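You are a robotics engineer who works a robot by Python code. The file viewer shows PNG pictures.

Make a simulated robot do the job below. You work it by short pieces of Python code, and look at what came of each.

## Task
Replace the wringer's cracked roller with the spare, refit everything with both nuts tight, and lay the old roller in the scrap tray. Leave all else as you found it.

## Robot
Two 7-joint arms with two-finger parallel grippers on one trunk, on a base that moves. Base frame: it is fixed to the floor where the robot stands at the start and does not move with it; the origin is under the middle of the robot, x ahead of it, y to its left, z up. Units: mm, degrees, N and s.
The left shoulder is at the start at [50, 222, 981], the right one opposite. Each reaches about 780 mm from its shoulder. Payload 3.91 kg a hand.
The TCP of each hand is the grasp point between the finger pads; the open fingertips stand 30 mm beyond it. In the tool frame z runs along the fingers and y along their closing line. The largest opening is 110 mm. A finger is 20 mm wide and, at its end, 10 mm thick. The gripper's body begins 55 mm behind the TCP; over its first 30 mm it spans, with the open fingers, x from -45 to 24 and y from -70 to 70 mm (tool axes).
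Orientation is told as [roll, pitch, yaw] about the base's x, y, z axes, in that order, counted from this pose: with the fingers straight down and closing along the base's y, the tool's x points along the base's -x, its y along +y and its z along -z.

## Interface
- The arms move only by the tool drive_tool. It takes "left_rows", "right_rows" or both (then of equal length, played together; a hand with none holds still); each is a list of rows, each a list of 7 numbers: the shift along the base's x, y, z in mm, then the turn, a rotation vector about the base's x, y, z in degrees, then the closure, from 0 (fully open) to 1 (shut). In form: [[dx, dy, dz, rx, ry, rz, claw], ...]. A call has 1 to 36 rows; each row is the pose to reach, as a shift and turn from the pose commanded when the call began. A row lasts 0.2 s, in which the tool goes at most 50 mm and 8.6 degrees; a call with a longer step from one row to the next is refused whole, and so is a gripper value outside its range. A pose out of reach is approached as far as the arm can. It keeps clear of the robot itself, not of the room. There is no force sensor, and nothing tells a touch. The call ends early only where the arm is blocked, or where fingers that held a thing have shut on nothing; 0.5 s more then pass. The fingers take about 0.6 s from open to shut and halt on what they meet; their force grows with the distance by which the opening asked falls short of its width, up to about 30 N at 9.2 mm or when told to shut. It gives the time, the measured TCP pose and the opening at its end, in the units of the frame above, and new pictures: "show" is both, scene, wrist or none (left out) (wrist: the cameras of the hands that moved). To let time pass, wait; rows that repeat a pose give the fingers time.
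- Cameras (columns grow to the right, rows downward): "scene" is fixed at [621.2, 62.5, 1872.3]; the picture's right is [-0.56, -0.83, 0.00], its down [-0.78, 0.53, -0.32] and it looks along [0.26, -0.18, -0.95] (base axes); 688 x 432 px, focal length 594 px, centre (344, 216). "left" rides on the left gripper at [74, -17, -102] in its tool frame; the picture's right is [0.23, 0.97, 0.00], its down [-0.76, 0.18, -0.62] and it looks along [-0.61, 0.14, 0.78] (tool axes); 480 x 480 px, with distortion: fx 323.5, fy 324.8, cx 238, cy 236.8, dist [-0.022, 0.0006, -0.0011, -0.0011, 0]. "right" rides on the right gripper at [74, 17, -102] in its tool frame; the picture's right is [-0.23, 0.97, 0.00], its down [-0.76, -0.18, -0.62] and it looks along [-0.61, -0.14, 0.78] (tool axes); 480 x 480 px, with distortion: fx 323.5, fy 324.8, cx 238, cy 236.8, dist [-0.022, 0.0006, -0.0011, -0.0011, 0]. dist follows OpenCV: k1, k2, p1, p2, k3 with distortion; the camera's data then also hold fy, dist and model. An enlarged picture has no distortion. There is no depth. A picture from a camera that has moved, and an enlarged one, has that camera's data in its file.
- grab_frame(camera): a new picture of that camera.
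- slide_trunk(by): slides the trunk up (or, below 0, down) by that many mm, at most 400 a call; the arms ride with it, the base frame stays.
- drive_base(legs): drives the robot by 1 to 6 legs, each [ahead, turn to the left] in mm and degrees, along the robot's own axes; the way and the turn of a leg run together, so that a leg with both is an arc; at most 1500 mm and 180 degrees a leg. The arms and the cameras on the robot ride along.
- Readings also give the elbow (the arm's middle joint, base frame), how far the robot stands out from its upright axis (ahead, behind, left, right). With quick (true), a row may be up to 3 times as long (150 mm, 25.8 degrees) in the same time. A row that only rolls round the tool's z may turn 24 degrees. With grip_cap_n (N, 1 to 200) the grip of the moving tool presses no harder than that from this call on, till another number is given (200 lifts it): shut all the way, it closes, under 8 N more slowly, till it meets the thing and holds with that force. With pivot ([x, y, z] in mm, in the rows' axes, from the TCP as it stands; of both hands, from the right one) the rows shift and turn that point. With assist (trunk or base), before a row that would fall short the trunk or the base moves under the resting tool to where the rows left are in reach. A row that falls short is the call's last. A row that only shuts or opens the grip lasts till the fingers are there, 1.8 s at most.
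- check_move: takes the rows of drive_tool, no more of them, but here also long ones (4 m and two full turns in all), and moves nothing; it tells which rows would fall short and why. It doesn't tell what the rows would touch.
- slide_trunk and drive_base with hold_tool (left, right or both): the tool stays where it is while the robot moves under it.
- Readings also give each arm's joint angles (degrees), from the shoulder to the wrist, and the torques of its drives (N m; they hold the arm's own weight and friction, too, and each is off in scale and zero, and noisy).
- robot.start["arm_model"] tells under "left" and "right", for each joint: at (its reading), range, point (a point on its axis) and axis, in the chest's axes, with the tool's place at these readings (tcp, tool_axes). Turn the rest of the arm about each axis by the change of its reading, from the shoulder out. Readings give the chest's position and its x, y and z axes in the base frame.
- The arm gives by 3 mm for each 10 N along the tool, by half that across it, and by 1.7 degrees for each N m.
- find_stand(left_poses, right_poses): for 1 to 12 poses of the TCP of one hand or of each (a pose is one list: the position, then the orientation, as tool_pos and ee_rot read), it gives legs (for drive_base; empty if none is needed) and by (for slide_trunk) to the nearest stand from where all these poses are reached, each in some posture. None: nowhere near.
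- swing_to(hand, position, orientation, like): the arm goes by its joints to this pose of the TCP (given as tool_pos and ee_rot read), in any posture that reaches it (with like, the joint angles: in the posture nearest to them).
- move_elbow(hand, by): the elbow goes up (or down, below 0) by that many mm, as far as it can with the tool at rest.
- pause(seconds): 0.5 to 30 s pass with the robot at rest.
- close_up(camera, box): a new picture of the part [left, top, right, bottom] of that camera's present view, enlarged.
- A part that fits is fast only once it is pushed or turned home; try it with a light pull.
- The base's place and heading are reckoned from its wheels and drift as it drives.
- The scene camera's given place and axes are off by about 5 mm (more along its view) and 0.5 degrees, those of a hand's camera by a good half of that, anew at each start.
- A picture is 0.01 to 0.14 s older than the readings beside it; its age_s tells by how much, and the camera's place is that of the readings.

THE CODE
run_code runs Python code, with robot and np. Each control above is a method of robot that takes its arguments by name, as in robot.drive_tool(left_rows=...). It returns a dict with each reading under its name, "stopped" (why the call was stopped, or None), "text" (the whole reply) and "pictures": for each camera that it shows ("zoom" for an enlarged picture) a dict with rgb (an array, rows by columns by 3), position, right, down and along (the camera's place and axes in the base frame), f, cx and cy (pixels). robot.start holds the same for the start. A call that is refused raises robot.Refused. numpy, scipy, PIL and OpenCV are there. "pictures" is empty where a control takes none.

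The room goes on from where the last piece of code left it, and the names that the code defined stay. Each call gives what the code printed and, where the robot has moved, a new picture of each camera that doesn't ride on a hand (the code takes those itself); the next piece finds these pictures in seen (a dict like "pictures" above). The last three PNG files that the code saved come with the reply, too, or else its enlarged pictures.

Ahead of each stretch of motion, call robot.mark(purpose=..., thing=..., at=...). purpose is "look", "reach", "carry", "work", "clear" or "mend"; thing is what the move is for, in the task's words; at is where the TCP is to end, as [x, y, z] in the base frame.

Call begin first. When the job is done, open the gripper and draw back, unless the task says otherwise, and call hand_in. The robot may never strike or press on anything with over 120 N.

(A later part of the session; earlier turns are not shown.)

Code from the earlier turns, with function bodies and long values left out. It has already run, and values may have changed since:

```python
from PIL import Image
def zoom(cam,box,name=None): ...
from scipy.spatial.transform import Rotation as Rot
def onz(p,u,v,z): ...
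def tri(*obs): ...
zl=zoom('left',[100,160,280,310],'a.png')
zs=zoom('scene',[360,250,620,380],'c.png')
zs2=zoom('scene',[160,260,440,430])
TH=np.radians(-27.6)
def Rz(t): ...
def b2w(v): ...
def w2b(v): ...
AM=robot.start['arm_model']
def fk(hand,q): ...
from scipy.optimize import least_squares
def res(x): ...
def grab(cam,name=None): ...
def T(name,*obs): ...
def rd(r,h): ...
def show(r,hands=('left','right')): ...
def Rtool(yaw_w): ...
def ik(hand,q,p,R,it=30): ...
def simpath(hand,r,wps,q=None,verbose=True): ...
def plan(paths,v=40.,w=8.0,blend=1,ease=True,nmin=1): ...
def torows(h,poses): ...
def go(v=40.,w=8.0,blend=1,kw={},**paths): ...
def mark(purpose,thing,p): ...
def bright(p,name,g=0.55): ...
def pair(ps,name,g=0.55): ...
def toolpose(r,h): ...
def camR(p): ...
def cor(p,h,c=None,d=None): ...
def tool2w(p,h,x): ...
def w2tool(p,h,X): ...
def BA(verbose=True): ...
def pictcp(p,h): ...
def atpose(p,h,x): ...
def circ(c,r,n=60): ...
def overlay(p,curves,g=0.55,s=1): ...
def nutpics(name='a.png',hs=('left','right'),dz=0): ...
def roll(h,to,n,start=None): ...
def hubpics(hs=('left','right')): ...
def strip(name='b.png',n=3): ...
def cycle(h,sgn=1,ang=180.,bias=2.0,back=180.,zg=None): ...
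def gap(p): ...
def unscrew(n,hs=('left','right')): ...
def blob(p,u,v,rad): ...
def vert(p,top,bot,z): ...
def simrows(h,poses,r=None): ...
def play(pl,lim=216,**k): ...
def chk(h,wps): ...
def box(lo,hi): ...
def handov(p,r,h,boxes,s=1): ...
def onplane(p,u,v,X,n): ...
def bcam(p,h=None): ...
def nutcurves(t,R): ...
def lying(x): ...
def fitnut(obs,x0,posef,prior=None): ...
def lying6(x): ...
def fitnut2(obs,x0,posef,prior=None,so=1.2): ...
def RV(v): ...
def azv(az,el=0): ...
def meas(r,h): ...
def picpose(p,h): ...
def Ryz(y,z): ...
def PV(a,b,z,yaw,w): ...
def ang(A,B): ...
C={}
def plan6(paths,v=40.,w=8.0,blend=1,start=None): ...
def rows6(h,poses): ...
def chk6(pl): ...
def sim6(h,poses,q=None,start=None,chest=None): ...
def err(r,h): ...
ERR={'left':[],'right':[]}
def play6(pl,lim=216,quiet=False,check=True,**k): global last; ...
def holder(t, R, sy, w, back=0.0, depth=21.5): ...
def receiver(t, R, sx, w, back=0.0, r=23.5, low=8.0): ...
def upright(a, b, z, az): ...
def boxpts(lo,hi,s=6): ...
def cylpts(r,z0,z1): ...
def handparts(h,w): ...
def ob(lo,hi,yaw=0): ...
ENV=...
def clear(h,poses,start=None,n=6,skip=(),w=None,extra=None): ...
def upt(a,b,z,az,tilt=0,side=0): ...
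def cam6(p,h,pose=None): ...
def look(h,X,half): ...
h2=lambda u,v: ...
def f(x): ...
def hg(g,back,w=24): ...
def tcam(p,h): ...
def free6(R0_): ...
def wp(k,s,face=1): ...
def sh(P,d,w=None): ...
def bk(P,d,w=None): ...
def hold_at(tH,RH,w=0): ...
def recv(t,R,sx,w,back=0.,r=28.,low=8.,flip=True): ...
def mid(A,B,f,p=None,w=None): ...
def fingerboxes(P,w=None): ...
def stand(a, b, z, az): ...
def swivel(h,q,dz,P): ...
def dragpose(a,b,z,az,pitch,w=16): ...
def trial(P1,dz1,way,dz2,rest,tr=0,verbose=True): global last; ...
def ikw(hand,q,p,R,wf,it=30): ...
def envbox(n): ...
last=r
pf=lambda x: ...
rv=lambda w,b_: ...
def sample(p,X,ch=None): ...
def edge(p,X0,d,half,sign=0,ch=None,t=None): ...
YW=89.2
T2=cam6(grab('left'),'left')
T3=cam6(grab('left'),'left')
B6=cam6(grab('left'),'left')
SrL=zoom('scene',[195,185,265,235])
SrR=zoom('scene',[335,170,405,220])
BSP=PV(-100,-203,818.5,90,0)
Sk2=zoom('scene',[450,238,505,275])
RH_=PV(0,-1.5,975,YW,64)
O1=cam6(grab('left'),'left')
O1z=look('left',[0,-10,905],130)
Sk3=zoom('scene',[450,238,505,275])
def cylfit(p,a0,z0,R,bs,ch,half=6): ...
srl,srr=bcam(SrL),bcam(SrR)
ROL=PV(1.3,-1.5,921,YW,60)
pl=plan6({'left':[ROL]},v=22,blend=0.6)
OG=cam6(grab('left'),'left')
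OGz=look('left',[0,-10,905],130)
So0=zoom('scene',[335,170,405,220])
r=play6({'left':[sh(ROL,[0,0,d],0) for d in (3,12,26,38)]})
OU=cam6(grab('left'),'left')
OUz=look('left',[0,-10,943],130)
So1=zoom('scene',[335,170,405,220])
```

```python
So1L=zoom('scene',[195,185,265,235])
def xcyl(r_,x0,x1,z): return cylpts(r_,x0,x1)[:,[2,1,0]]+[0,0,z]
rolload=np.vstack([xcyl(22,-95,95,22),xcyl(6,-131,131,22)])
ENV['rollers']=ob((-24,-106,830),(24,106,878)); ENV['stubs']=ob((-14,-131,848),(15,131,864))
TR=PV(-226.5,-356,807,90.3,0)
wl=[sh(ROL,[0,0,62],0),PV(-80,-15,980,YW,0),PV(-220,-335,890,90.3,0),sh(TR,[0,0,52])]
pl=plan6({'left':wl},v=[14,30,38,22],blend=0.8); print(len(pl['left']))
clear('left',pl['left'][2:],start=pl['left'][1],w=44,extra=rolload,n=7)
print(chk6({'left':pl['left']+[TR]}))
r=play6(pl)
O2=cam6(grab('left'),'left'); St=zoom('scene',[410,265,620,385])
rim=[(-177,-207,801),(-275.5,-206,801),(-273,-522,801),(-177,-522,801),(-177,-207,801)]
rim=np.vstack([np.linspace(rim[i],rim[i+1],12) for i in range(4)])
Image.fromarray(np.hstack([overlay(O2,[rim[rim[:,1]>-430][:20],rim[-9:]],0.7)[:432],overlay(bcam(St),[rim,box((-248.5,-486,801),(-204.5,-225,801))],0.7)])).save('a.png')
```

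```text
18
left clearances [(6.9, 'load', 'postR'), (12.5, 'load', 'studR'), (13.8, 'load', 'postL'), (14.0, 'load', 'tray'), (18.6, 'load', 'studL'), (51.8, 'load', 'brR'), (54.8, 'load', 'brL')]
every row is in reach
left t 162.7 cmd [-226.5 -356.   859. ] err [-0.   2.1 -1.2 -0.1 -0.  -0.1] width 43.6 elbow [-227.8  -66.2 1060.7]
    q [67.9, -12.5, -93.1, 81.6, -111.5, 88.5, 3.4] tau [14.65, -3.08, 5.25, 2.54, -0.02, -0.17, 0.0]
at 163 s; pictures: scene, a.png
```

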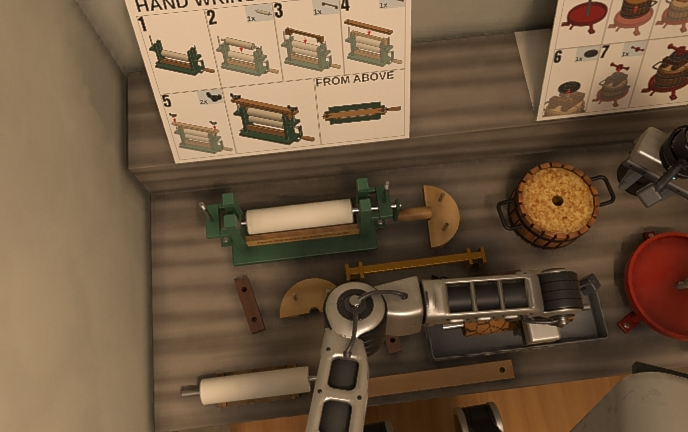

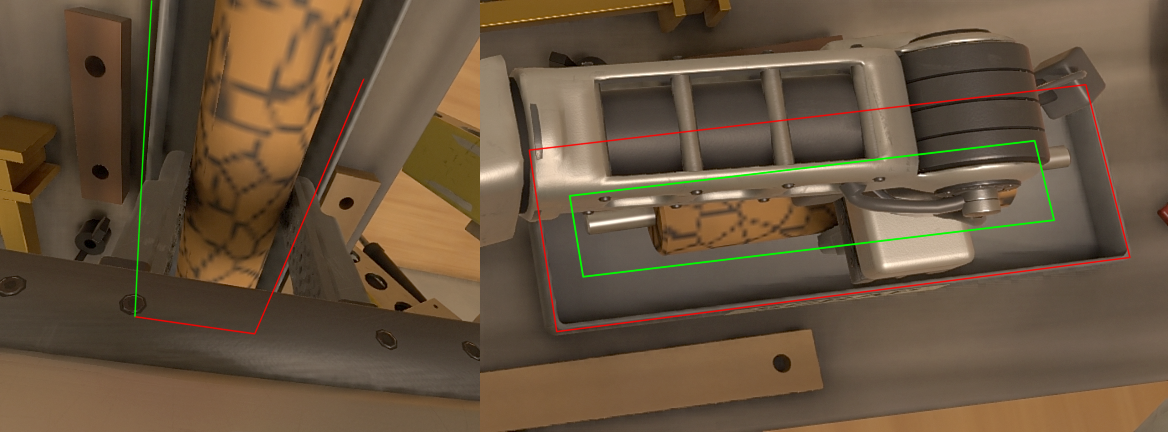

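```python
TR=PV(-228,-357,806.5,90.3,0)
pl=plan6({'left':[sh(TR,[0,0,8]),TR]},v=[20,6],blend=0.6)
r=play6(pl)
O3=cam6(grab('left'),'left'); pair([O3],'a.png',0.7)
Ssp=zoom('scene',[165,340,345,425]); pair([Ssp],'b.png',0.7)
SP=PV(-280,112,808,90,62)
for mp in ((-230,-110,865),(-200,-60,865),(-260,-110,850)):
    P1=PV(*mp,90,62)
    w0=[sh(TR,[0,0,50],52),P1]; els,qs,e=sim6('left',w0); q0=qs[-1]; print(mp,els[-1],q0)
    for lim6 in (115,103):
        AM['left']['range'][5][1]=lim6
        q,el,mx=swivel('left',q0,-300,P1); w1=[sh(SP,[0,0,48]),SP]; els,qs,e=sim6('left',w1,q=q,start=P1)
        w2=[sh(SP,[0,0,35]),PV(-170,10,900,90,0),PV(-75,-1.5,975,YW,0),sh(ROL,[0,0,58])]; el2,qs2,e2=sim6('left',w2,q=qs[-1],start=SP)
        print('   ',lim6,el,q,'-> max b',els[:,1].max().round(),els[-1],qs[-1],'carry',el2[:,1].max().round(),round(max(e,e2),4))
    AM['left']['range'][5][1]=115.
```

```text
left t 163.9 cmd [-228.  -357.   806.5] err [ 0.3  1.5  2.9 -0.1 -0.  -0.1] width 43.6 elbow [-239.9  -70.9 1042.5]
    q [63.5, -13.4, -97.8, 76.3, -114.8, 83.0, 1.3] tau [11.78, -3.24, 3.71, 2.11, -0.18, -0.84, 0.01]
(-230, -110, 865) [-265.2  174.9 1085. ] [  70.5   36.2  -94.5  123.2 -111.9   85.5   -3.3]
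    115 [-344.3  131.7  946.1] [  32.5   26.6  -54.   123.2 -133.6  114.9  -22.2] -> max b 301.0 [-487.6  293.2 1084.1] [   1.4   75.2  -34.2  127.3 -122.6   74.8  -45.4] carry 299.0 0.0002
    103 [-306.8  162.9 1000.9] [  47.5   33.6  -70.1  123.2 -122.7  103.   -12.3] -> max b 304.0 [-465.   299.4 1116.3] [  31.    80.4  -67.5  127.3 -120.3   67.8  -40.9] carry 303.0 0.0003
(-200, -60, 865) [-290.6  210.7 1098.1] [  71.5   44.9  -93.3  120.4 -109.7   82.7  -14.7]
    115 [-363.1  151.8  946.2] [  28.5   30.6  -42.9  120.4 -134.   115.   -34.5] -> max b 293.0 [-507.3  281.5 1052.1] [  -9.9   68.2  -19.3  127.3 -125.4   81.5  -50. ] carry 290.0 0.0002
    103 [-332.6  190.8 1001.7] [  42.9   39.9  -60.5  120.4 -122.3  102.8  -24.4] -> max b 303.0 [-470.4  298.5 1108.9] [  21.6   79.6  -57.2  127.3 -120.8   69.4  -41.9] carry 302.0 0.0003
(-260, -110, 850) [-269.4  176.2 1076.6] [  68.7   36.4  -98.1  127.5 -116.4   84.5    1.7]
    115 [-369.9  134.1  932. ] [  26.4   27.3  -54.6  127.5 -138.5  115.   -21.4] -> max b 301.0 [-490.7  291.8 1079.3] [  -1.    74.2  -31.3  127.3 -123.    75.8  -46.1] carry 299.0 0.0002
    103 [-322.1  167.2  988.8] [  43.4   34.7  -72.2  127.5 -126.9  102.6   -9.4] -> max b 304.0 [-464.9  299.4 1116.4] [  31.    80.4  -67.5  127.3 -120.3   67.8  -40.8] carry 303.0 0.0003
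at 164 s; pictures: scene, a.png, b.png
```

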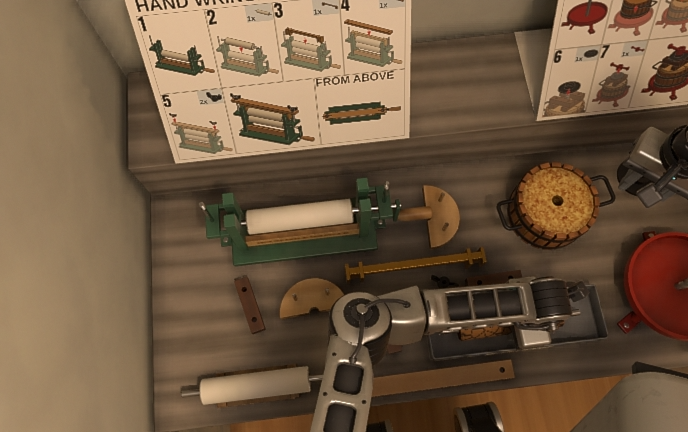

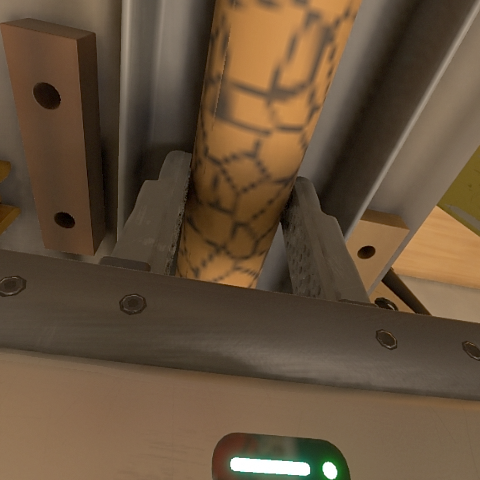

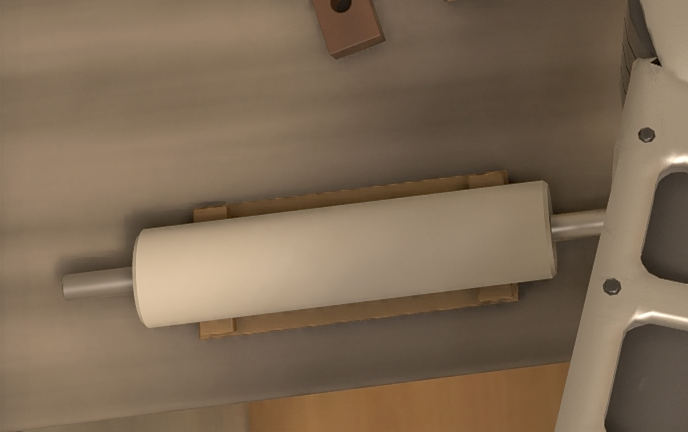

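```python
ssp=bcam(Ssp)
for z in (783,788): print(z,onz(ssp,64,288,z),onz(ssp,134,280,z),onz(ssp,555,229,z),onz(bcam(zs2),416,295,z))
print('L0/L2 views',onz(bcam(zl,'left'),57,154,786),onz(bcam(zl,'left'),398,358,786))
def rollpose(c,yaw,pitch,w,back=0.,side=0.):
    R=RV([side,0,0])@RV([0,0,yaw-90])@RV([0,-pitch,0])@Rtool(90); return (np.array(c,float)-(21.5+back)*R[:,2],R,float(w))
SC=np.array([-280,112,786.])
res=[]
AM['left']['range'][5][1]=101.
for pit in (22,32):
  for mp in ((-200,-120,845),(-160,-60,850),(-150,-140,850),(-200,-40,845)):
    for side in (0,-20):
        P1=rollpose(mp,90,pit,62,0,side)
        els,qs,e=sim6('left',[sh(TR,[0,0,52],52),P1]); q0=qs[-1]; m0=els[:,1].max()
        q,el,mx=swivel('left',q0,-300,P1); w1=[rollpose(SC+[0,0,40],90,pit,62),rollpose(SC,90,pit,62)]; els,qs,e=sim6('left',w1,q=q,start=P1)
        w2=[rollpose(SC+[0,0,30],90,pit,0),rollpose([-170,20,870],90,pit,0),rollpose([-70,-1.5,955],YW,pit,0),rollpose([1.3,-1.5,955],YW,pit,0)]; el2,qs2,e2=sim6('left',w2,q=qs[-1],start=w1[-1])
        print(pit,mp,side,'to P1',round(m0),round(mx),el,q[[1,4,5]],'-> ',els[:,1].max().round(),els[-1],qs[-1],'carry',el2[:,1].max().round(),round(max(e,e2),4))
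AM['left']['range'][5][1]=115.
```

```text
783 [-280.6  240.2  783. ] [-280.8  208.   783. ] [-280.9   13.2  783. ] [-280.3  -21.   783. ]
788 [-280.9  238.9  788. ] [-281.1  206.9  788. ] [-281.2   12.9  788. ] [-280.6  -21.   788. ]
L0/L2 views [-281.9  -14.4  786. ] [-283.1  247.3  786. ]
22 (-200, -120, 845) 0 to P1 162 169 [-320.9  159.8  983.7] [  33.1 -150.5  101. ] ->  306.0 [-492.5  305.4 1149.9] [  24.8   89.   -77.9  136.2 -159.8   48.3  -15.5] carry 306.0 0.0032
22 (-200, -120, 845) -20 to P1 228 229 [-500.1   51.1  875.3] [   9.8 -163.5   97.5] ->  169.0 [-643.3  157.3  957.7] [ -38.    30.3   13.6  136.2 -151.8   76.6  -78.6] carry 213.0 0.0052
22 (-160, -60, 850) 0 to P1 216 219 [-381.7  171.8  949.6] [  35.3 -153.1  100.8] ->  306.0 [-497.4  305.1 1146.2] [ -19.7   88.3  -32.8  136.2 -159.2   48.8  -17. ] carry 306.0 0.0007
22 (-160, -60, 850) -20 to P1 262 262 [-476.7   49.7  875.8] [   8.4 -155.4  100.7] ->  125.0 [-643.7  112.8  932.9] [ -35.    20.5   16.9  136.2 -153.8   81.4  -88. ] carry 213.0 0.0085
22 (-150, -140, 850) 0 to P1 143 147 [-307.1  128.6  974.7] [  26.1 -149.8  100.8] ->  306.0 [-493.2  305.3 1149.4] [  15.5   89.   -68.5  136.2 -159.7   48.4  -15.7] carry 306.0 0.0
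22 (-150, -140, 850) -20 to P1 205 205 [-448.5   29.5  876.9] [   5.3 -163.8   98.3] ->  164.0 [-643.8  152.2  954.6] [ -37.7   29.1   14.   136.2 -152.    77.2  -79.7] carry 213.0 0.0053
22 (-200, -40, 845) 0 to P1 237 241 [-428.1  186.5  941.7] [  38.8 -156.7  100.9] ->  305.0 [-525.4  301.  1123.5] [ -45.2   81.3   -4.2  136.2 -156.2   51.6  -26. ] carry 306.0 0.0004
22 (-200, -40, 845) -20 to P1 280 280 [-523.   48.  876.] [   8.  -153.9  100.7] ->  111.0 [-642.1   98.4  926. ] [ -34.    17.5   17.9  136.2 -154.6   82.8  -91. ] carry 213.0 0.0093
32 (-200, -120, 845) 0 to P1 152 168 [-320.5  166.4  989.8] [  34.6 -163.6   98.8] ->  306.0 [-497.5  305.6 1153. ] [  68.4   90.1 -130.1  138.8 -164.    47.8    1.7] carry 305.0 0.3718
32 (-200, -120, 845) -20 to P1 222 227 [-391.9  217.4  986. ] [  47.3 -164.    73.5] ->  306.0 [-497.3  305.6 1153.1] [  32.    90.1  -93.8  138.8 -164.    47.8    1.8] carry 306.0 0.3723
32 (-160, -60, 850) 0 to P1 216 223 [-393.3  192.8  960.7] [  40.7 -163.7   92.6] ->  306.0 [-497.3  305.6 1153.1] [  24.5   90.1  -86.3  138.8 -164.    47.8    1.8] carry 306.0 0.3724
32 (-160, -60, 850) -20 to P1 263 264 [-521.    17.1  873.3] [   2.2 -163.4   89.7] ->  88.0 [-677.6   75.5  942.8] [ -41.8   13.    20.2  136.8 -153.7   66.3  -96.2] carry 185.0 0.012
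32 (-150, -140, 850) 0 to P1 138 148 [-323.8  134.   962.9] [  27.5 -164.    98.5] ->  306.0 [-497.4  305.6 1153. ] [  40.6   90.1 -102.4  138.8 -164.    47.8    1.8] carry 306.0 0.3722
32 (-150, -140, 850) -20 to P1 202 205 [-429.   128.3  906.2] [  25.9 -163.9   82. ] ->  293.0 [-632.4  246.  1052.5] [ -53.8   54.     7.9  136.8 -164.    49.6  -48.1] carry 263.0 0.0171
32 (-200, -40, 845) 0 to P1 235 244 [-397.4  235.1 1004.9] [  52.2 -163.8   88.1] ->  306.0 [-497.4  305.6 1153. ] [  37.5   90.1  -99.3  138.8 -164.    47.8    1.8] carry 306.0 0.3722
32 (-200, -40, 845) -20 to P1 281 282 [-568.2   10.5  880.8] [   0.8 -160.4   88.4] ->  71.0 [-674.2   58.4  935.9] [ -40.4    9.5   21.6  136.8 -153.6   68.   -99.9] carry 185.0 0.0135
at 164 s; pictures: none, as the robot has not moved
```

```python
def posture(h,P,q2,seed):
    Cc=np.array(last['chest position']); Rc=Rz(np.radians(-25.75)); p=Rc.T@(b2w(P[0])-Cc); R=Rc.T@Rz(TH)@P[1]
    def f(q):
        t,Rt,_,_=fk(h,q); return np.r_[t-p,200*Rot.from_matrix(R@Rt.T).as_rotvec(),q[1]-q2]
    s=least_squares(f,seed); return s.x,w2b(Rc@fk(h,s.x)[2][3]+Cc),s.cost
def jpose(h,q,w):
    Cc=np.array(last['chest position']); Rc=Rz(np.radians(-25.75)); t,R,pts,_=fk(h,q)
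    return (w2b(Rc@t+Cc),Rz(-TH)@Rc@R,float(w))
SC=np.array([-281.5,111,786.])
S0_=rollpose([-225,-290,885],90,8,62)
els,qs,e=sim6('left',[sh(TR,[0,0,55],52),S0_]); qa=qs[-1]; print(qa)
for pit in (12,18,24):
    for q2 in (12,22):
        hv=rollpose(SC,90,pit,62,55)
        qb,el,c_=posture('left',hv,q2,[-30,20,15,134,-150,90,-85])
        path=[jpose('left',qa+(qb-qa)*f,62) for f in np.linspace(0,1,11)]
        els,qs,e=sim6('left',[rollpose(SC,90,pit,62)],q=qb,start=hv)
        print(pit,q2,qb,el,'down:',els[-1],qs[-1]); print('   ',np.array([p[0] for p in path])[1::2].round().tolist())
        clear('left',path[1:],start=path[0],n=3)
```

```text
[  74.2   -0.4  -91.8  104.1 -113.6   93.9   12.2]
12 12 [ -19.3   12.    23.   142.3 -155.9  114.4  -96. ] [-577.4   74.8  891.1] down: [-592.2   63.3  893.2] [ -22.3   10.1   19.   133.6 -160.5  102.1  -98.3]
    [[-242.0, -311.0, 931.0], [-226.0, -304.0, 973.0], [-186.0, -231.0, 970.0], [-179.0, -107.0, 922.0], [-241.0, 40.0, 870.0]]
left clearances [(19.3, 'finger+1', 'spare'), (52.4, 'finger+1', 'cradle'), (57.7, 'finger-1', 'pegsM')]
12 22 [ -23.4   22.    20.   142.3 -148.7  109.2  -85.4] [-592.   122.7  912. ] down: [-602.4  111.4  911.3] [ -25.5   20.1   14.9  133.6 -154.5   98.   -88.2]
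    [[-243.0, -306.0, 925.0], [-230.0, -293.0, 955.0], [-198.0, -218.0, 944.0], [-197.0, -98.0, 899.0], [-253.0, 43.0, 862.0]]
left clearances [(15.4, 'finger+1', 'spare'), (49.4, 'finger+1', 'cradle'), (50.4, 'finger-1', 'pegsM')]
18 12 [ -27.5   12.    25.3  145.2 -152.8  103.4  -95.6] [-616.9   74.2  905.5] down: [-619.2   63.4  904. ] [ -28.    10.2   20.1  135.6 -158.2   92.7  -98. ]
    [[-248.0, -315.0, 930.0], [-237.0, -314.0, 974.0], [-195.0, -242.0, 970.0], [-186.0, -115.0, 918.0], [-250.0, 37.0, 865.0]]
left clearances [(13.0, 'finger+1', 'spare'), (46.5, 'finger+1', 'cradle'), (55.5, 'finger+1', 'nutL')]
18 22 [ -32.2   22.    22.7  145.2 -147.9   97.8  -85.7] [-630.5  122.2  929.5] down: [-628.5  111.7  923.6] [ -31.4   20.2   16.2  135.6 -154.1   88.3  -88.1]
    [[-248.0, -311.0, 924.0], [-238.0, -303.0, 955.0], [-204.0, -229.0, 943.0], [-204.0, -105.0, 894.0], [-261.0, 41.0, 857.0]]
left clearances [(7.5, 'finger+1', 'spare'), (41.5, 'finger+1', 'cradle'), (44.3, 'finger+1', 'nutL')]
24 12 [ -36.6   12.    26.9  147.  -150.2   90.3  -95.5] [-657.4   73.4  927.6] down: [-646.    65.2  918.5] [ -34.    10.7   20.6  136.8 -156.    82.1  -97.7]
    [[-254.0, -320.0, 928.0], [-247.0, -325.0, 974.0], [-202.0, -254.0, 969.0], [-193.0, -123.0, 912.0], [-258.0, 35.0, 859.0]]
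left clearances [(5.5, 'finger+1', 'spare'), (39.5, 'finger+1', 'cradle'), (45.1, 'finger+1', 'nutL')]
24 22 [ -41.7   22.    24.6  147.  -147.8   84.4  -85.7] [-668.5  121.6  954.5] down: [-653.5  114.2  939.8] [ -37.5   20.9   16.9  136.8 -153.9   77.4  -87.5]
    [[-253.0, -316.0, 923.0], [-247.0, -314.0, 955.0], [-210.0, -240.0, 940.0], [-209.0, -110.0, 886.0], [-269.0, 41.0, 850.0]]
left clearances [(-1.5, 'finger+1', 'spare'), (32.5, 'finger+1', 'cradle'), (34.7, 'finger+1', 'nutL')]
at 164 s; pictures: none, as the robot has not moved
```

```python
mark('clear','the cracked roller',sh(TR,[0,0,67])[0])
r=play6({'left':[sh(TR,[0,0,2],52)]},quiet=True); print(err(r,'left'),r['left_width'])
OLDERR={h:np.array(ERR[h]) for h in ERR}; print({h:(np.round(np.median(OLDERR[h],0),2).tolist(),np.round(OLDERR[h].mean(0),2).tolist()) for h in ERR})
z0=np.array(last['trunk travel left (down, up)'])
r=robot.slide_trunk(by=65); last=r; print(r['stopped'],z0,r['trunk travel left (down, up)'],r['chest position'])
for h in C: C[h]=sh(C[h],[0,0,65]); print(h,err(r,h))
qa=np.array(r['left_joint angles']); print(qa)
ENV['old']=ob((-250,-487,760),(-206,-226,809))
for pit in (8,14):
    for q2 in (14,22):
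        hv=rollpose(SC,90,pit,52,62)
        qb,el,c_=posture('left',hv,q2,[-30,20,15,134,-150,90,-85])
        path=[jpose('left',qa+(qb-qa)*f,52) for f in np.linspace(0,1,21)]
        els,qs,e=sim6('left',[rollpose(SC,90,pit,62)],q=qb,start=hv)
        print(pit,q2,qb,el,'down:',els[-1],qs[-1]); print('   ',np.array([p[0] for p in path])[::3].round().tolist())
        clear('left',path[1:],start=path[0],n=4)
pair([zoom('scene',[410,265,620,385])],'a.png',0.7)
```

```text
[ 0.1  1.2  0.9 -0.1 -0.  -0.1] 52.4
{'left': ([-0.1, 1.02, -0.07, 0.0, -0.01, 0.0], [-0.36, 1.05, 0.29, 0.01, -0.04, -0.0]), 'right': ([0.19, -0.4, -0.45, -0.04, -0.0, 0.04], [0.08, -0.26, 0.42, -0.05, -0.04, 0.06])}
None [-413.   70.] [-478.0, 5.0] [370.7, -2.4, 1235.1]
left [ 0.1  1.7 -0.9 -0.1 -0.  -0.1]
right [ 0.6  1.3 -1.4  0.1 -0.1  0.1]
[  63.4  -13.3  -97.6   76.5 -115.1   83.2    1.4]
8 14 [ -22.5   14.    16.3  133.  -159.   104.9  -93.8] [-591.1   85.2  962.2] down: [-595.4   75.6  961.2] [ -23.3   12.3   12.8  121.9 -162.7   92.7  -95.9]
    [[-228.0, -354.0, 873.0], [-256.0, -379.0, 907.0], [-243.0, -367.0, 935.0], [-210.0, -314.0, 938.0], [-187.0, -223.0, 915.0], [-196.0, -104.0, 881.0], [-244.0, 27.0, 862.0]]
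left clearances [(18.7, 'finger+1', 'spare'), (36.5, 'finger-1', 'old'), (44.1, 'finger-1', 'pegsM'), (44.2, 'finger+1', 'nutL')]
8 22 [ -24.7   22.    13.   133.  -153.8  101.5  -85.8] [-596.9  123.3  977.8] down: [-598.8  112.3  974. ] [ -24.8   20.     8.6  121.9 -158.3   90.   -88.3]
    [[-228.0, -354.0, 873.0], [-256.0, -371.0, 899.0], [-246.0, -355.0, 919.0], [-219.0, -300.0, 917.0], [-202.0, -209.0, 893.0], [-213.0, -94.0, 866.0], [-254.0, 31.0, 856.0]]
left clearances [(13.7, 'finger+1', 'spare'), (35.7, 'finger-1', 'old'), (36.1, 'finger+1', 'nutL'), (43.5, 'finger-1', 'tray')]
14 14 [ -29.8   14.    17.9  136.  -157.2   94.8  -93.7] [-625.2   84.7  976.3] down: [-618.4   75.4  970.7] [ -28.2   12.4   13.6  124.  -161.2   84.   -95.9]
    [[-228.0, -354.0, 873.0], [-264.0, -385.0, 907.0], [-252.0, -377.0, 937.0], [-219.0, -326.0, 940.0], [-194.0, -233.0, 913.0], [-204.0, -110.0, 876.0], [-253.0, 25.0, 857.0]]
left clearances [(11.5, 'finger+1', 'spare'), (35.6, 'finger-1', 'old'), (36.4, 'finger+1', 'nutL'), (43.5, 'finger-1', 'tray')]
14 22 [ -32.3   22.    15.   136.  -153.6   91.2  -85.9] [-630.2  122.8  993.1] down: [-621.3  112.1  983.8] [ -29.8   20.1    9.6  124.  -158.2   81.2  -88.3]
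    [[-228.0, -354.0, 873.0], [-263.0, -378.0, 899.0], [-254.0, -365.0, 920.0], [-226.0, -311.0, 917.0], [-209.0, -218.0, 890.0], [-221.0, -98.0, 860.0], [-264.0, 30.0, 851.0]]
left clearances [(6.1, 'finger+1', 'spare'), (29.3, 'finger+1', 'nutL'), (35.3, 'finger-1', 'old'), (40.4, 'finger+1', 'cradle')]
at 166 s; pictures: scene, a.png
```

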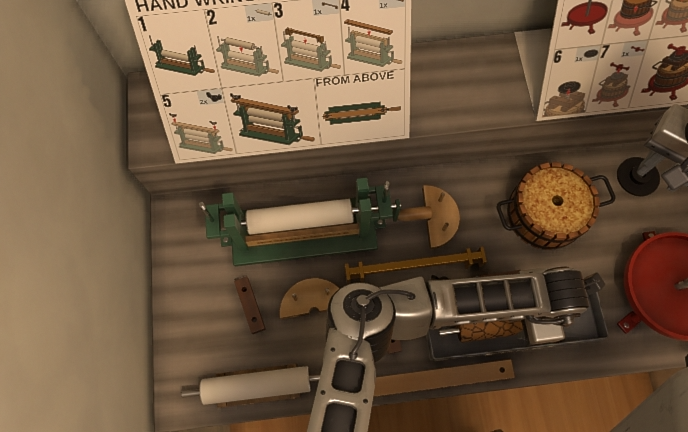

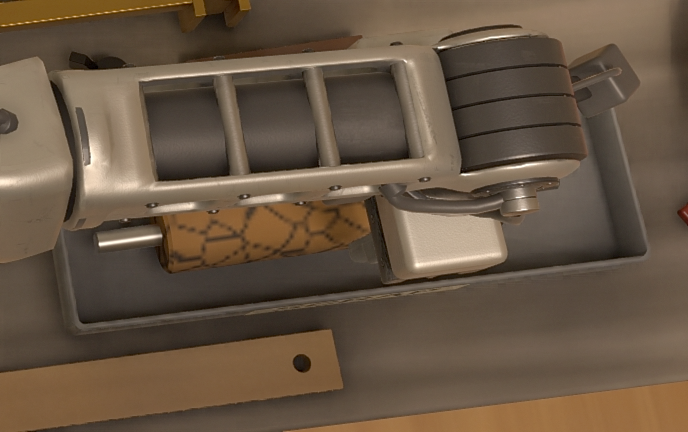

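```python
PIT=13
hv=rollpose(SC+[10,0,12],90,PIT,52,62)
qb,el,c_=posture('left',hv,19,[-30,20,15,134,-150,90,-85]); print(qb,el)
path=[jpose('left',qa+(qb-qa)*f,52) for f in np.linspace(0,1,21)]; clear('left',path[1:],start=path[0],n=4)
def wpose(P): return [float(v) for v in b2w(P[0])],[float(v) for v in Rot.from_matrix(Rz(TH)@P[1]@np.diag([-1.,1,-1])).as_euler('xyz',degrees=True)]
mark('reach','the spare roller',rollpose(SC,90,PIT,0)[0])
p_,o_=wpose(hv)
r=robot.swing_to(hand='left',position=p_,orientation=o_,like=[float(v) for v in qb]); last=r
C['left']=hv; ERR['left']=[err(r,'left')]
print(r['stopped'],r['t'],err(r,'left'),r['left_joint angles'],w2b(r['left_elbow']),r['trunk travel left (down, up)'],err(r,'right'))
N1=cam6(grab('left'),'left'); print(picpose(N1,'left')[0] if 0 else '')
def rollcurves(c,yaw=90):
    R=Rz(np.radians(yaw-90)); return [(circ([0,0,0],r_)[:,[0,2,1]]+[0,b,0])@R.T+c for b,r_ in ((-95,22),(95,22),(-130.7,6),(130.7,6))]
Image.fromarray(overlay(N1,rollcurves(SC),0.8,2)).save('a.png')
```

```text
[ -26.7   19.    16.   136.  -154.7   98.3  -88.6] [-608.   109.3  976.6]
left clearances [(22.0, 'finger+1', 'spare'), (36.0, 'finger-1', 'old'), (43.8, 'finger-1', 'tray'), (43.9, 'finger+1', 'nutL')]
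None 169.8 [-0.3  0.8  0.1 -0.1  0.2 -0.1] [-27.9, 23.2, 14.8, 135.7, -152.3, 96.3, -85.0] [-608.8  128.5  984. ] [-478.0, 5.0] [-1.4  0.1 -1.6  0.2 -0.1  0.1]
at 170 s; pictures: scene, a.png
```

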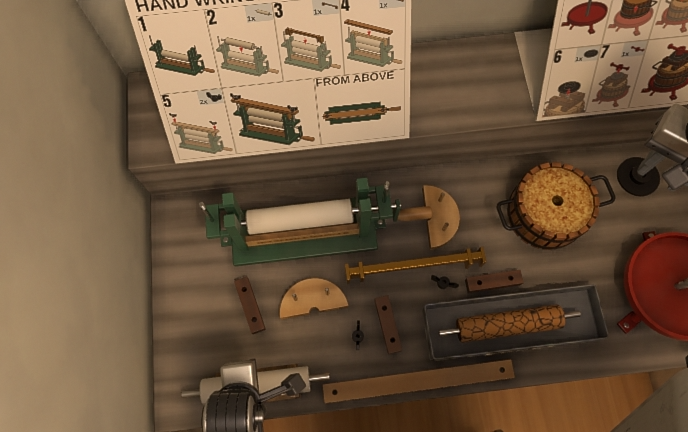

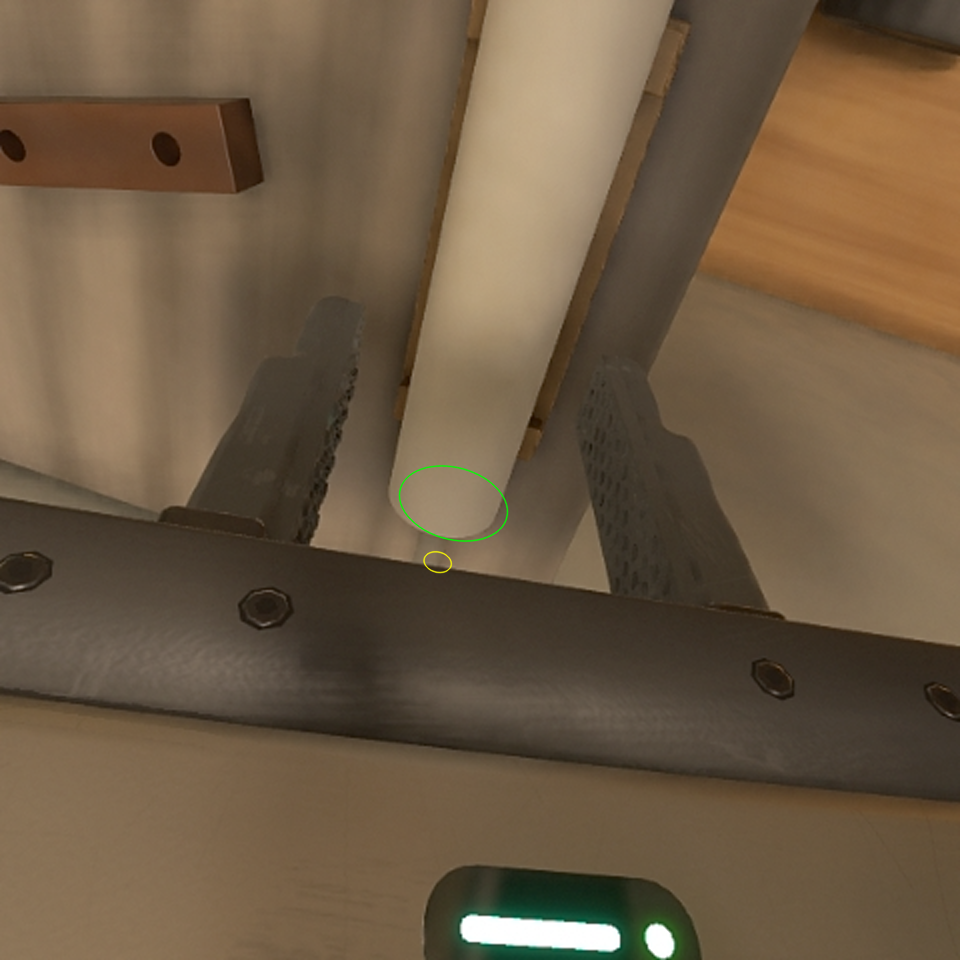

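```python
N1z=look('left',SC+[0,10,0],140)
cf=cylfit(N1z,-279,786,22,np.arange(65,165,12.),[-1,0.5,1.5],5); print(cf.T)
pa=np.polyfit(cf[:,0]-109,cf[:,1],1); zc=np.median(cf[:,2]); yw=90-np.degrees(pa[0]); print(pa[1],yw,zc)
assert abs(pa[1]+280)<5 and abs(yw-90)<2 and abs(zc-786)<5
SC=np.array([pa[1],109,zc+0.5])
Image.fromarray(overlay(N1z,rollcurves(SC,yw),0.8,2)).save('a.png')
pl=plan6({'left':[rollpose(SC,yw,PIT,60,38),rollpose(SC,yw,PIT,58)]},v=[25,20],blend=0.6); pl['left']+=[rollpose(SC,yw,PIT,0)]
r=play6(pl)
```

```text
[[  65.    77.    89.   101.   113.   125.   137.   149.   161. ]
 [-279.  -278.9 -278.7 -278.6 -278.5 -278.3 -278.2 -278.1 -277.9]
 [ 785.8  785.8  785.7  786.2  786.6  786.1  786.6  786.6  786.5]]
-278.50431766120516 89.3460600235802 786.1650611198476
left t 172.6 cmd [-283.3  109.1  807.6] err [ 0.6 -0.7  0.6  0.1  0.4  0.3] width 43.6 elbow [-611.   121.6  985.4]
    q [-28.5, 22.4, 8.0, 123.5, -157.4, 82.7, -86.4] tau [1.43, 2.05, 1.41, 5.73, -0.19, -0.73, 0.05]
at 173 s; pictures: scene, a.png
```

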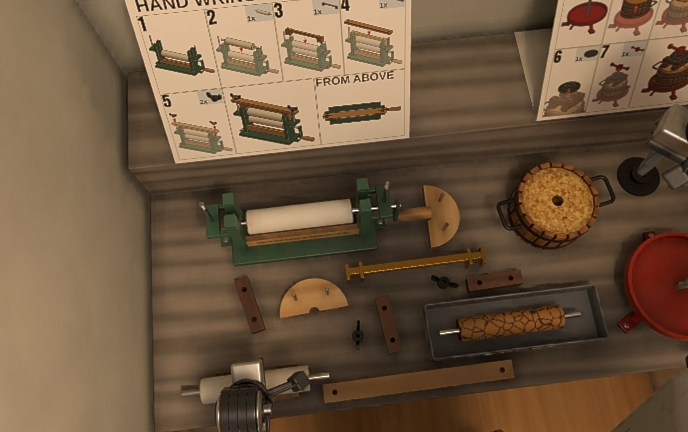

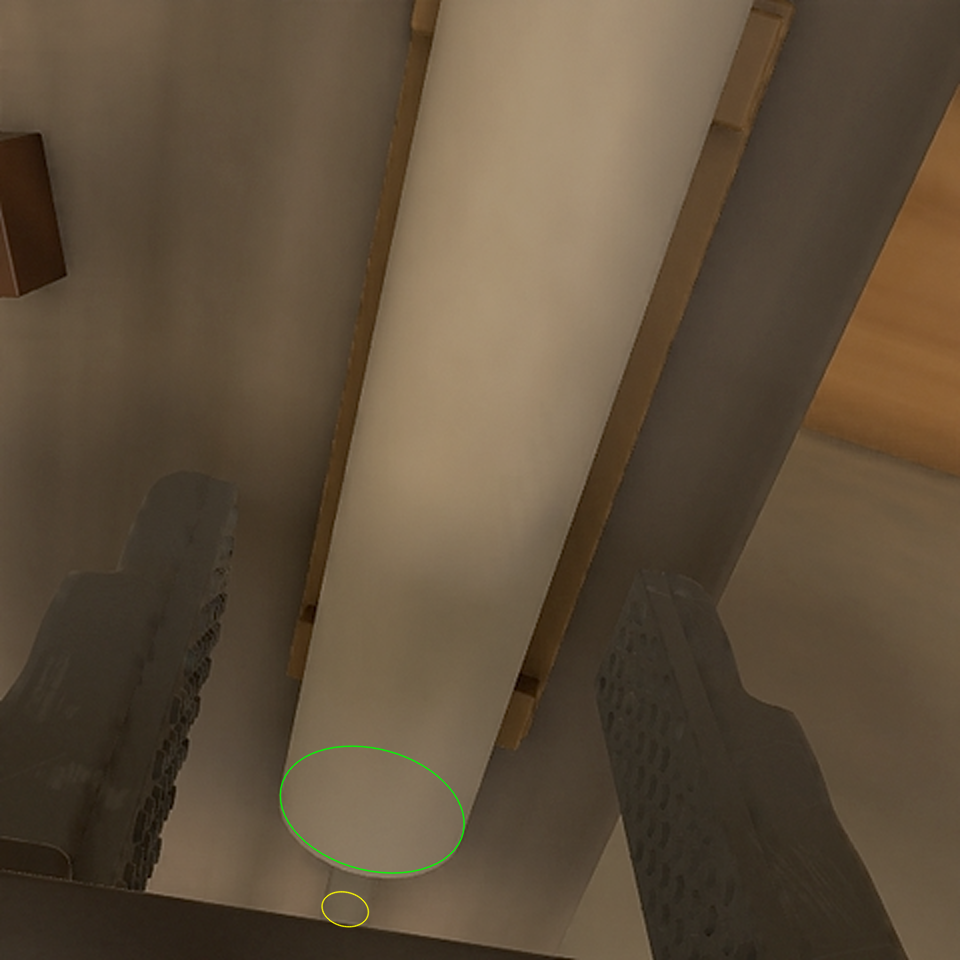

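```python
del ENV['spare']
RC=np.array([1.2,-1.0,899.5])
wl=[rollpose(SC+[0,0,32],yw,PIT,0),rollpose([-200,20,850],YW,PIT,0),rollpose([-95,-8,905],YW,PIT,0),rollpose([-55,-3,962],YW,PIT,0),rollpose(RC+[0,0,60],YW,PIT,0),rollpose(RC+[0,0,42],YW,PIT,0)]
pl=plan6({'left':wl},v=[16,38,38,32,25,14],blend=0.8); print(len(pl['left']))
for l6,l5 in ((115,-164),(101,-164),(97,-150)):
    AM['left']['range'][5][1]=l6; AM['left']['range'][4][0]=l5; els,qs,e=sim6('left',pl['left']); print(l6,l5,els[::3,1].round(),qs[-1],round(e,4))
AM['left']['range'][5][1]=115.; AM['left']['range'][4][0]=-164.
clear('left',pl['left'][2:],start=pl['left'][1],w=44,extra=rolload,n=7); print(chk6(pl))
```

```text
16
115 -164 [122. 123. 108. 101.  88.  76.  76.  74.  70.] [  39.6   11.7  -18.2   85.2 -160.3  106.9  -74.9] 0.0071
101 -164 [122. 123. 108. 133. 164. 169. 176. 160. 149.] [  51.1   29.1  -45.6   85.2 -134.    95.4  -56.8] 0.0158
97 -150 [186. 201. 207. 188. 189. 187. 190. 173. 161.] [  54.9   32.   -52.4   85.2 -129.1   92.   -53.8] 0.0339
left clearances [(3.0, 'load', 'postL'), (3.0, 'load', 'postR'), (14.6, 'load', 'studR'), (15.5, 'load', 'cradle'), (16.9, 'load', 'studL'), (22.1, 'load', 'topbar'), (28.0, 'load', 'bench')]
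every row is in reach
at 173 s; pictures: scene
```

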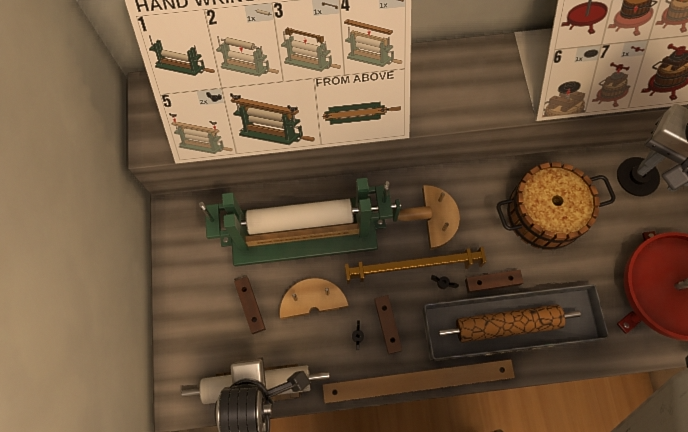

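```python
mark('carry','the spare roller',rollpose(RC,YW,PIT,0)[0])
r=play6(pl)
Sn=zoom('scene',[335,170,405,220]); SnL=zoom('scene',[195,185,265,235]); N2=cam6(grab('left'),'left')
def quad(ps,name,g=0.65):
    f=lambda p:(255*(p['rgb']/255.)**g).astype(np.uint8)
    Image.fromarray(np.vstack([np.hstack([f(ps[0]),f(ps[1])]),np.hstack([f(ps[2]),f(ps[3])])])).save(name)
quad([So1L,So1,SnL,Sn],'a.png'); pair([N2],'b.png',0.8)
N2z=look('left',RC+[0,-10,42],130); print(cylfit(N2z,1.2,941.5,22,np.arange(-50,-15,8.),[1,-1,0.3],7).T)
```

```text
left t 176.4 cmd [ -3.6  -0.9 962.4] err [ 0.8 -0.6 -1.  -0.3 -0.2 -0.3] width 43.6 elbow [-283.8  151.7 1082.2]
    q [52.0, 30.1, -47.7, 85.2, -132.5, 93.9, -56.0] tau [19.79, 0.98, 4.7, 4.37, -0.21, -0.54, 0.04]
[[-50.  -42.  -34.  -26.  -18. ]
 [  1.    1.1   1.3   1.4   1.6]
 [940.1 940.1 940.1 940.1 940.1]]
at 176 s; pictures: scene, a.png, b.png
```

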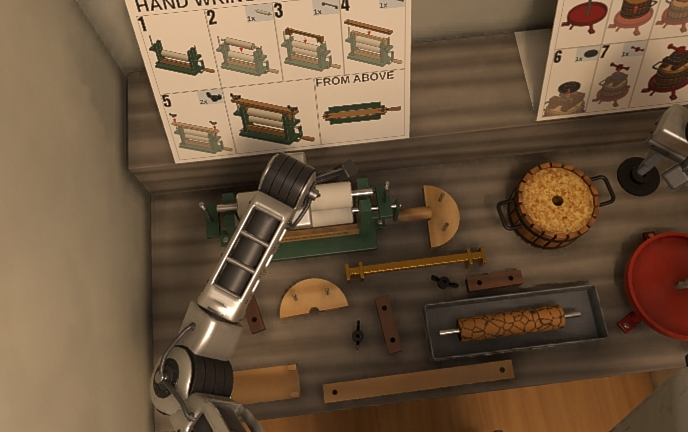

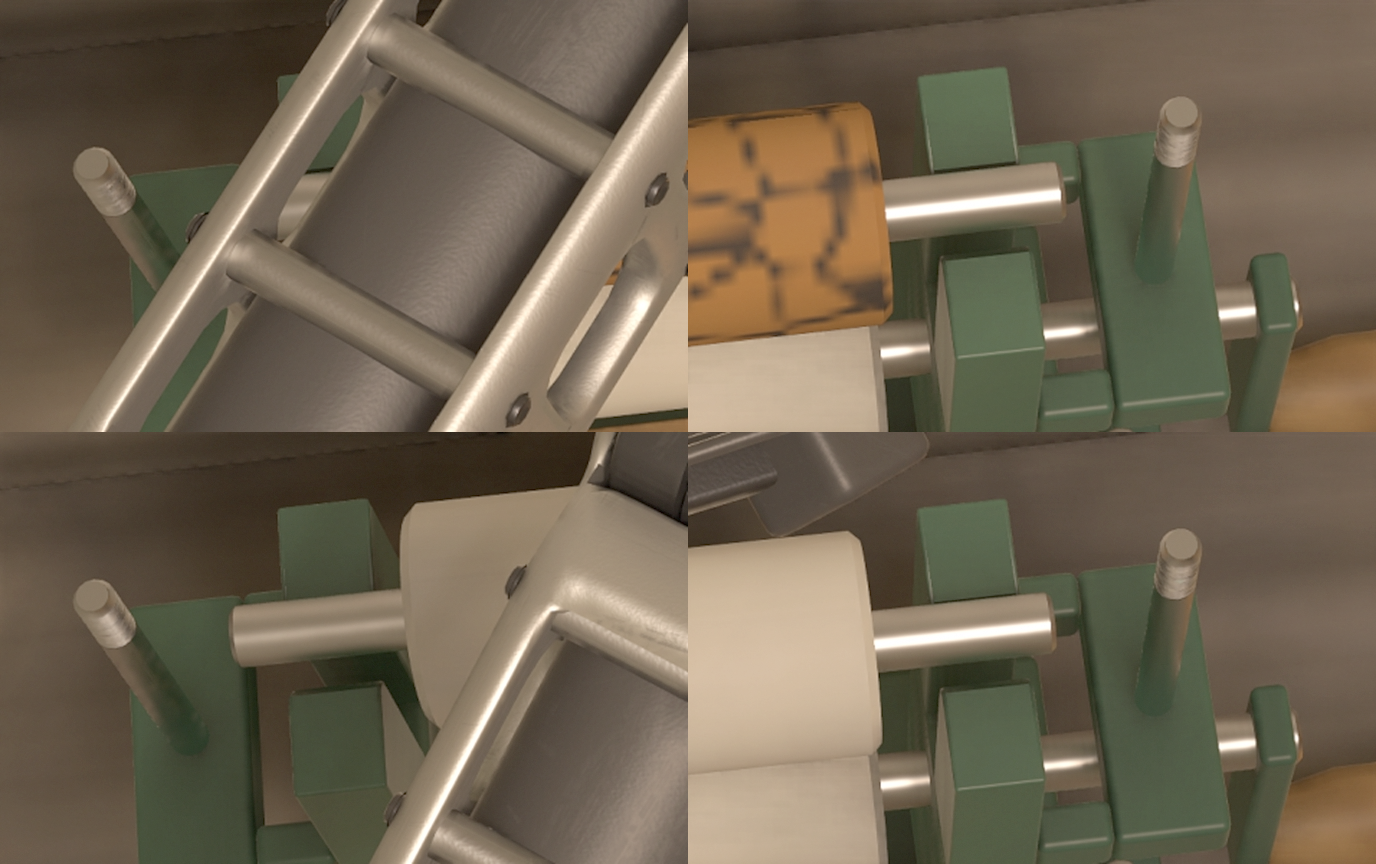

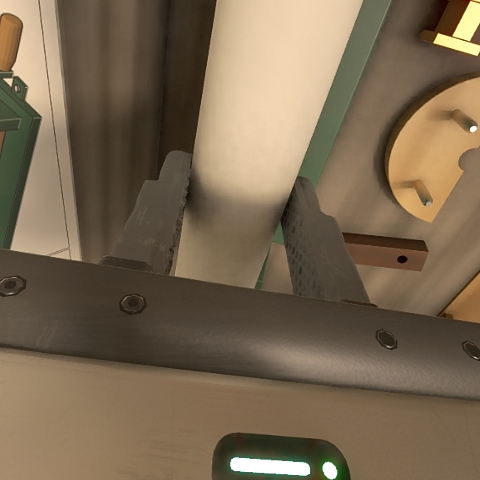

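```python
sn,snl=bcam(Sn),bcam(SnL)
print('ref',onz(sn,376,191,936.5)); eR,eL=onz(sn,367,190,939.5),onz(snl,231,205,939.5); print(eR,eL)
da=-0.6-(eR[0]+eL[0])/2; db=0.3-(eR[1]+eL[1])/2; dy=np.degrees(((eL[0]+0.8)-(eR[0]+0.4))/261); print(da,db,dy)
assert abs(da)<2.5 and abs(db)<4 and abs(dy)<0.8
RC2=RC+[da,db,0.8]; YS=YW+dy
pl={'left':[rollpose(RC2+[0,0,d],YS,PIT,0) for d in (38,31,22,12,4,0)]}
r=play6(pl)
Sn=zoom('scene',[335,170,405,220]); SnL=zoom('scene',[195,185,265,235]); quad([SrL,SrR,SnL,Sn],'a.png')
```

```text
ref [  -0.1 -130.5  936.5]
[  -0.8 -128.5  939.5] [ -0.1 132.8 939.5]
-0.13005216870437264 -1.8449036161731243 0.2452398223690326
left t 177.9 cmd [ -3.8  -2.8 921.2] err [-1.3 -0.1  1.2 -0.2 -0.1 -0. ] width 43.6 elbow [-287.2  148.2 1070.3]
    q [49.1, 29.5, -49.6, 82.4, -134.5, 88.6, -56.0] tau [19.24, 0.69, 4.17, 3.48, -0.4, -0.54, 0.1]
at 178 s; pictures: scene, a.png
```

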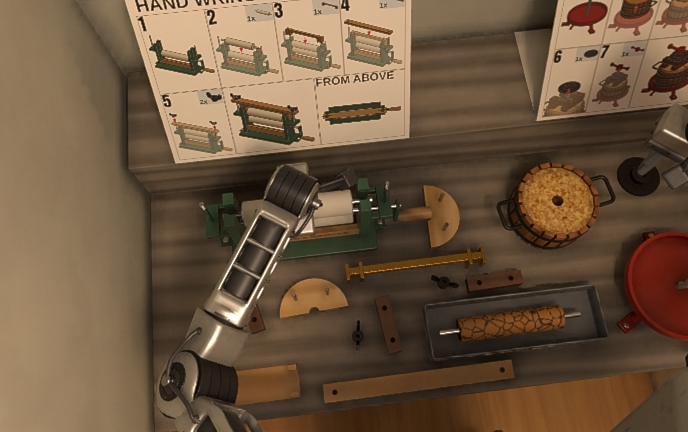

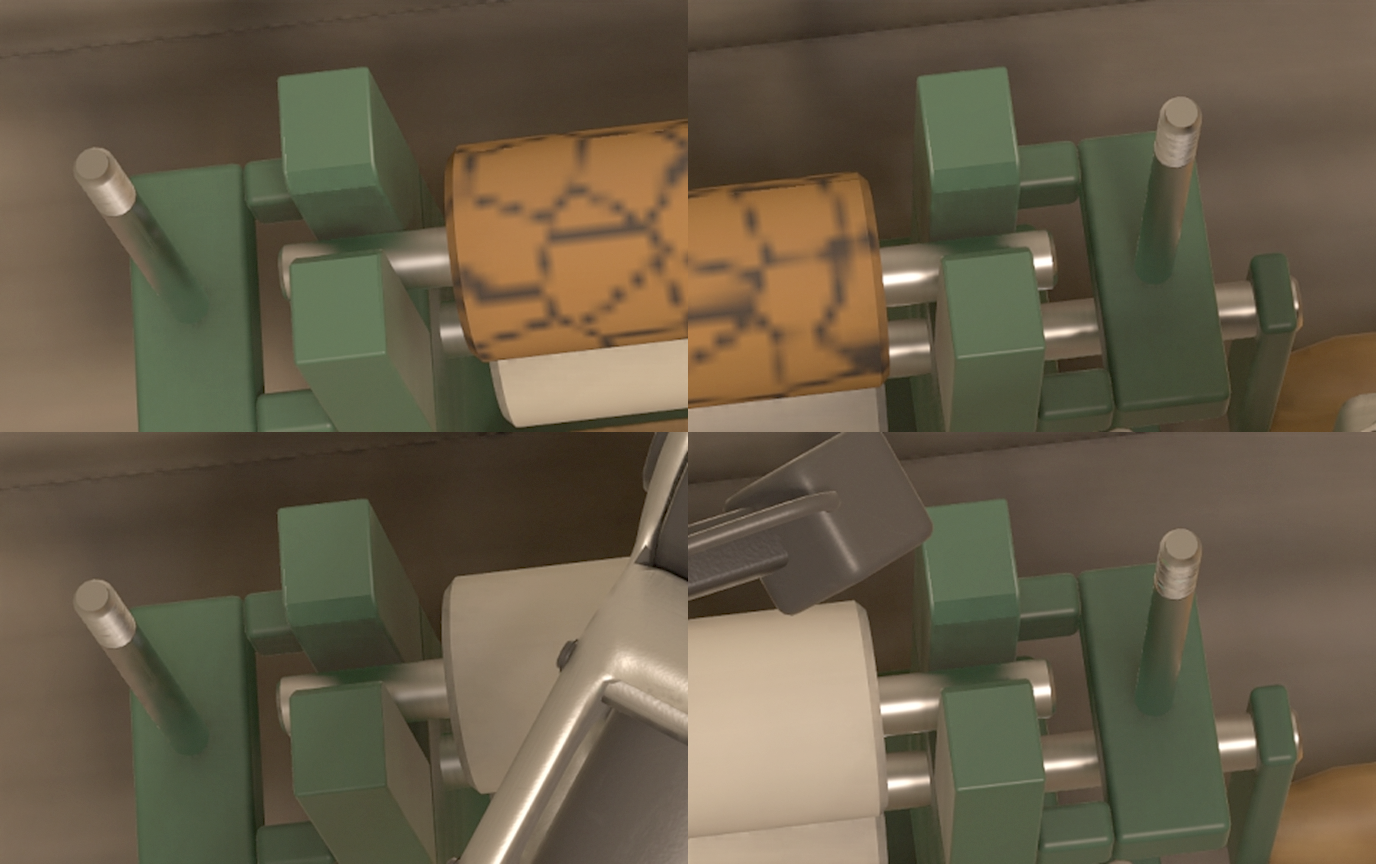

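```python
RC3=RC2+[0,-0.5,-2.6]
r=play6({'left':[rollpose(RC3,YS,PIT,0)]})
Sn=zoom('scene',[335,170,405,220]); SnL=zoom('scene',[195,185,265,235])
mark('clear','the spare roller',rollpose(RC2,YS,PIT,0,55)[0])
r=play6({'left':[rollpose(RC3,YS,PIT,56)]},quiet=True)
ENV['rollers']=ob((-24,-106,830),(24,106,923)); ENV['stubs']=ob((-14,-131,848),(15,131,906))
print(np.mean(ERR['left'],0))
OFF=np.array([0,1.0,0])
BSP2=sh(BSP,OFF)
mark('reach','the bearing bar',BSP2[0])
pl=plan6({'left':[rollpose(RC2,YS,PIT,56,58),PV(-85,-50,975,90,40),PV(-103,-195,890,90,28),sh(BSP2,[0,0,32],28)]},v=[25,35,42,25],blend=0.8)
clear('left',pl['left'][1:],start=pl['left'][0])
r=play6(pl)
Sn2=zoom('scene',[335,170,405,220]); SnL2=zoom('scene',[195,185,265,235]); quad([SrL,SrR,SnL2,Sn2],'a.png')
G1=look('left',[-100,-225,800],110); pair([G1],'b.png',0.7)
bs=np.arange(-262,-180,10.)
e1=np.array([edge(G1,[-93,b,800.5],[1,0,0],2.5,-1,t=[0,3,0])[0] for b in bs]); e2=np.array([edge(G1,[-107,b,800.5],[1,0,0],2.5,1,ch=[-0.3,1,-1.2],t=[0,3,0])[0] for b in bs]); print(e1,e2)
```

```text
left t 178.3 cmd [ -3.8  -3.3 918.6] err [-0.1 -0.6  3.3  0.2 -0.1 -0. ] width 43.6 elbow [-287.2  148.2 1070.3]
    q [49.1, 29.3, -49.9, 82.2, -134.8, 88.6, -55.9] tau [17.57, 0.67, 3.69, 2.52, -0.16, -0.63, -0.01]
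[ 0.  -0.1  0.8 -0.   0.  -0. ]
left clearances [(0.1, 'finger-1', 'rollers'), (12.8, 'finger-1', 'stubs'), (18.8, 'finger+1', 'bearing'), (23.2, 'housing', 'brR'), (24.8, 'finger-1', 'postR'), (32.9, 'housing', 'studR')]
left t 181.7 cmd [-100.  -202.   850.5] err [-0.  -0.6 -1.   0.   0.1 -0. ] width 28.7 elbow [-262.4   36.6 1053.8]
    q [51.1, 7.3, -71.5, 74.5, -130.1, 89.9, -31.2] tau [14.62, -1.72, 3.16, 3.41, -0.05, -0.1, 0.04]
[-93.8 -93.8 -92.9 -92.9 -92.8 -93.5 -93.4 -93.3 -93.2] [-106.7 -106.7 -106.7 -106.7 -106.7 -106.7 -106.5 -106.6 -106.6]
at 182 s; pictures: scene, a.png, b.png
```

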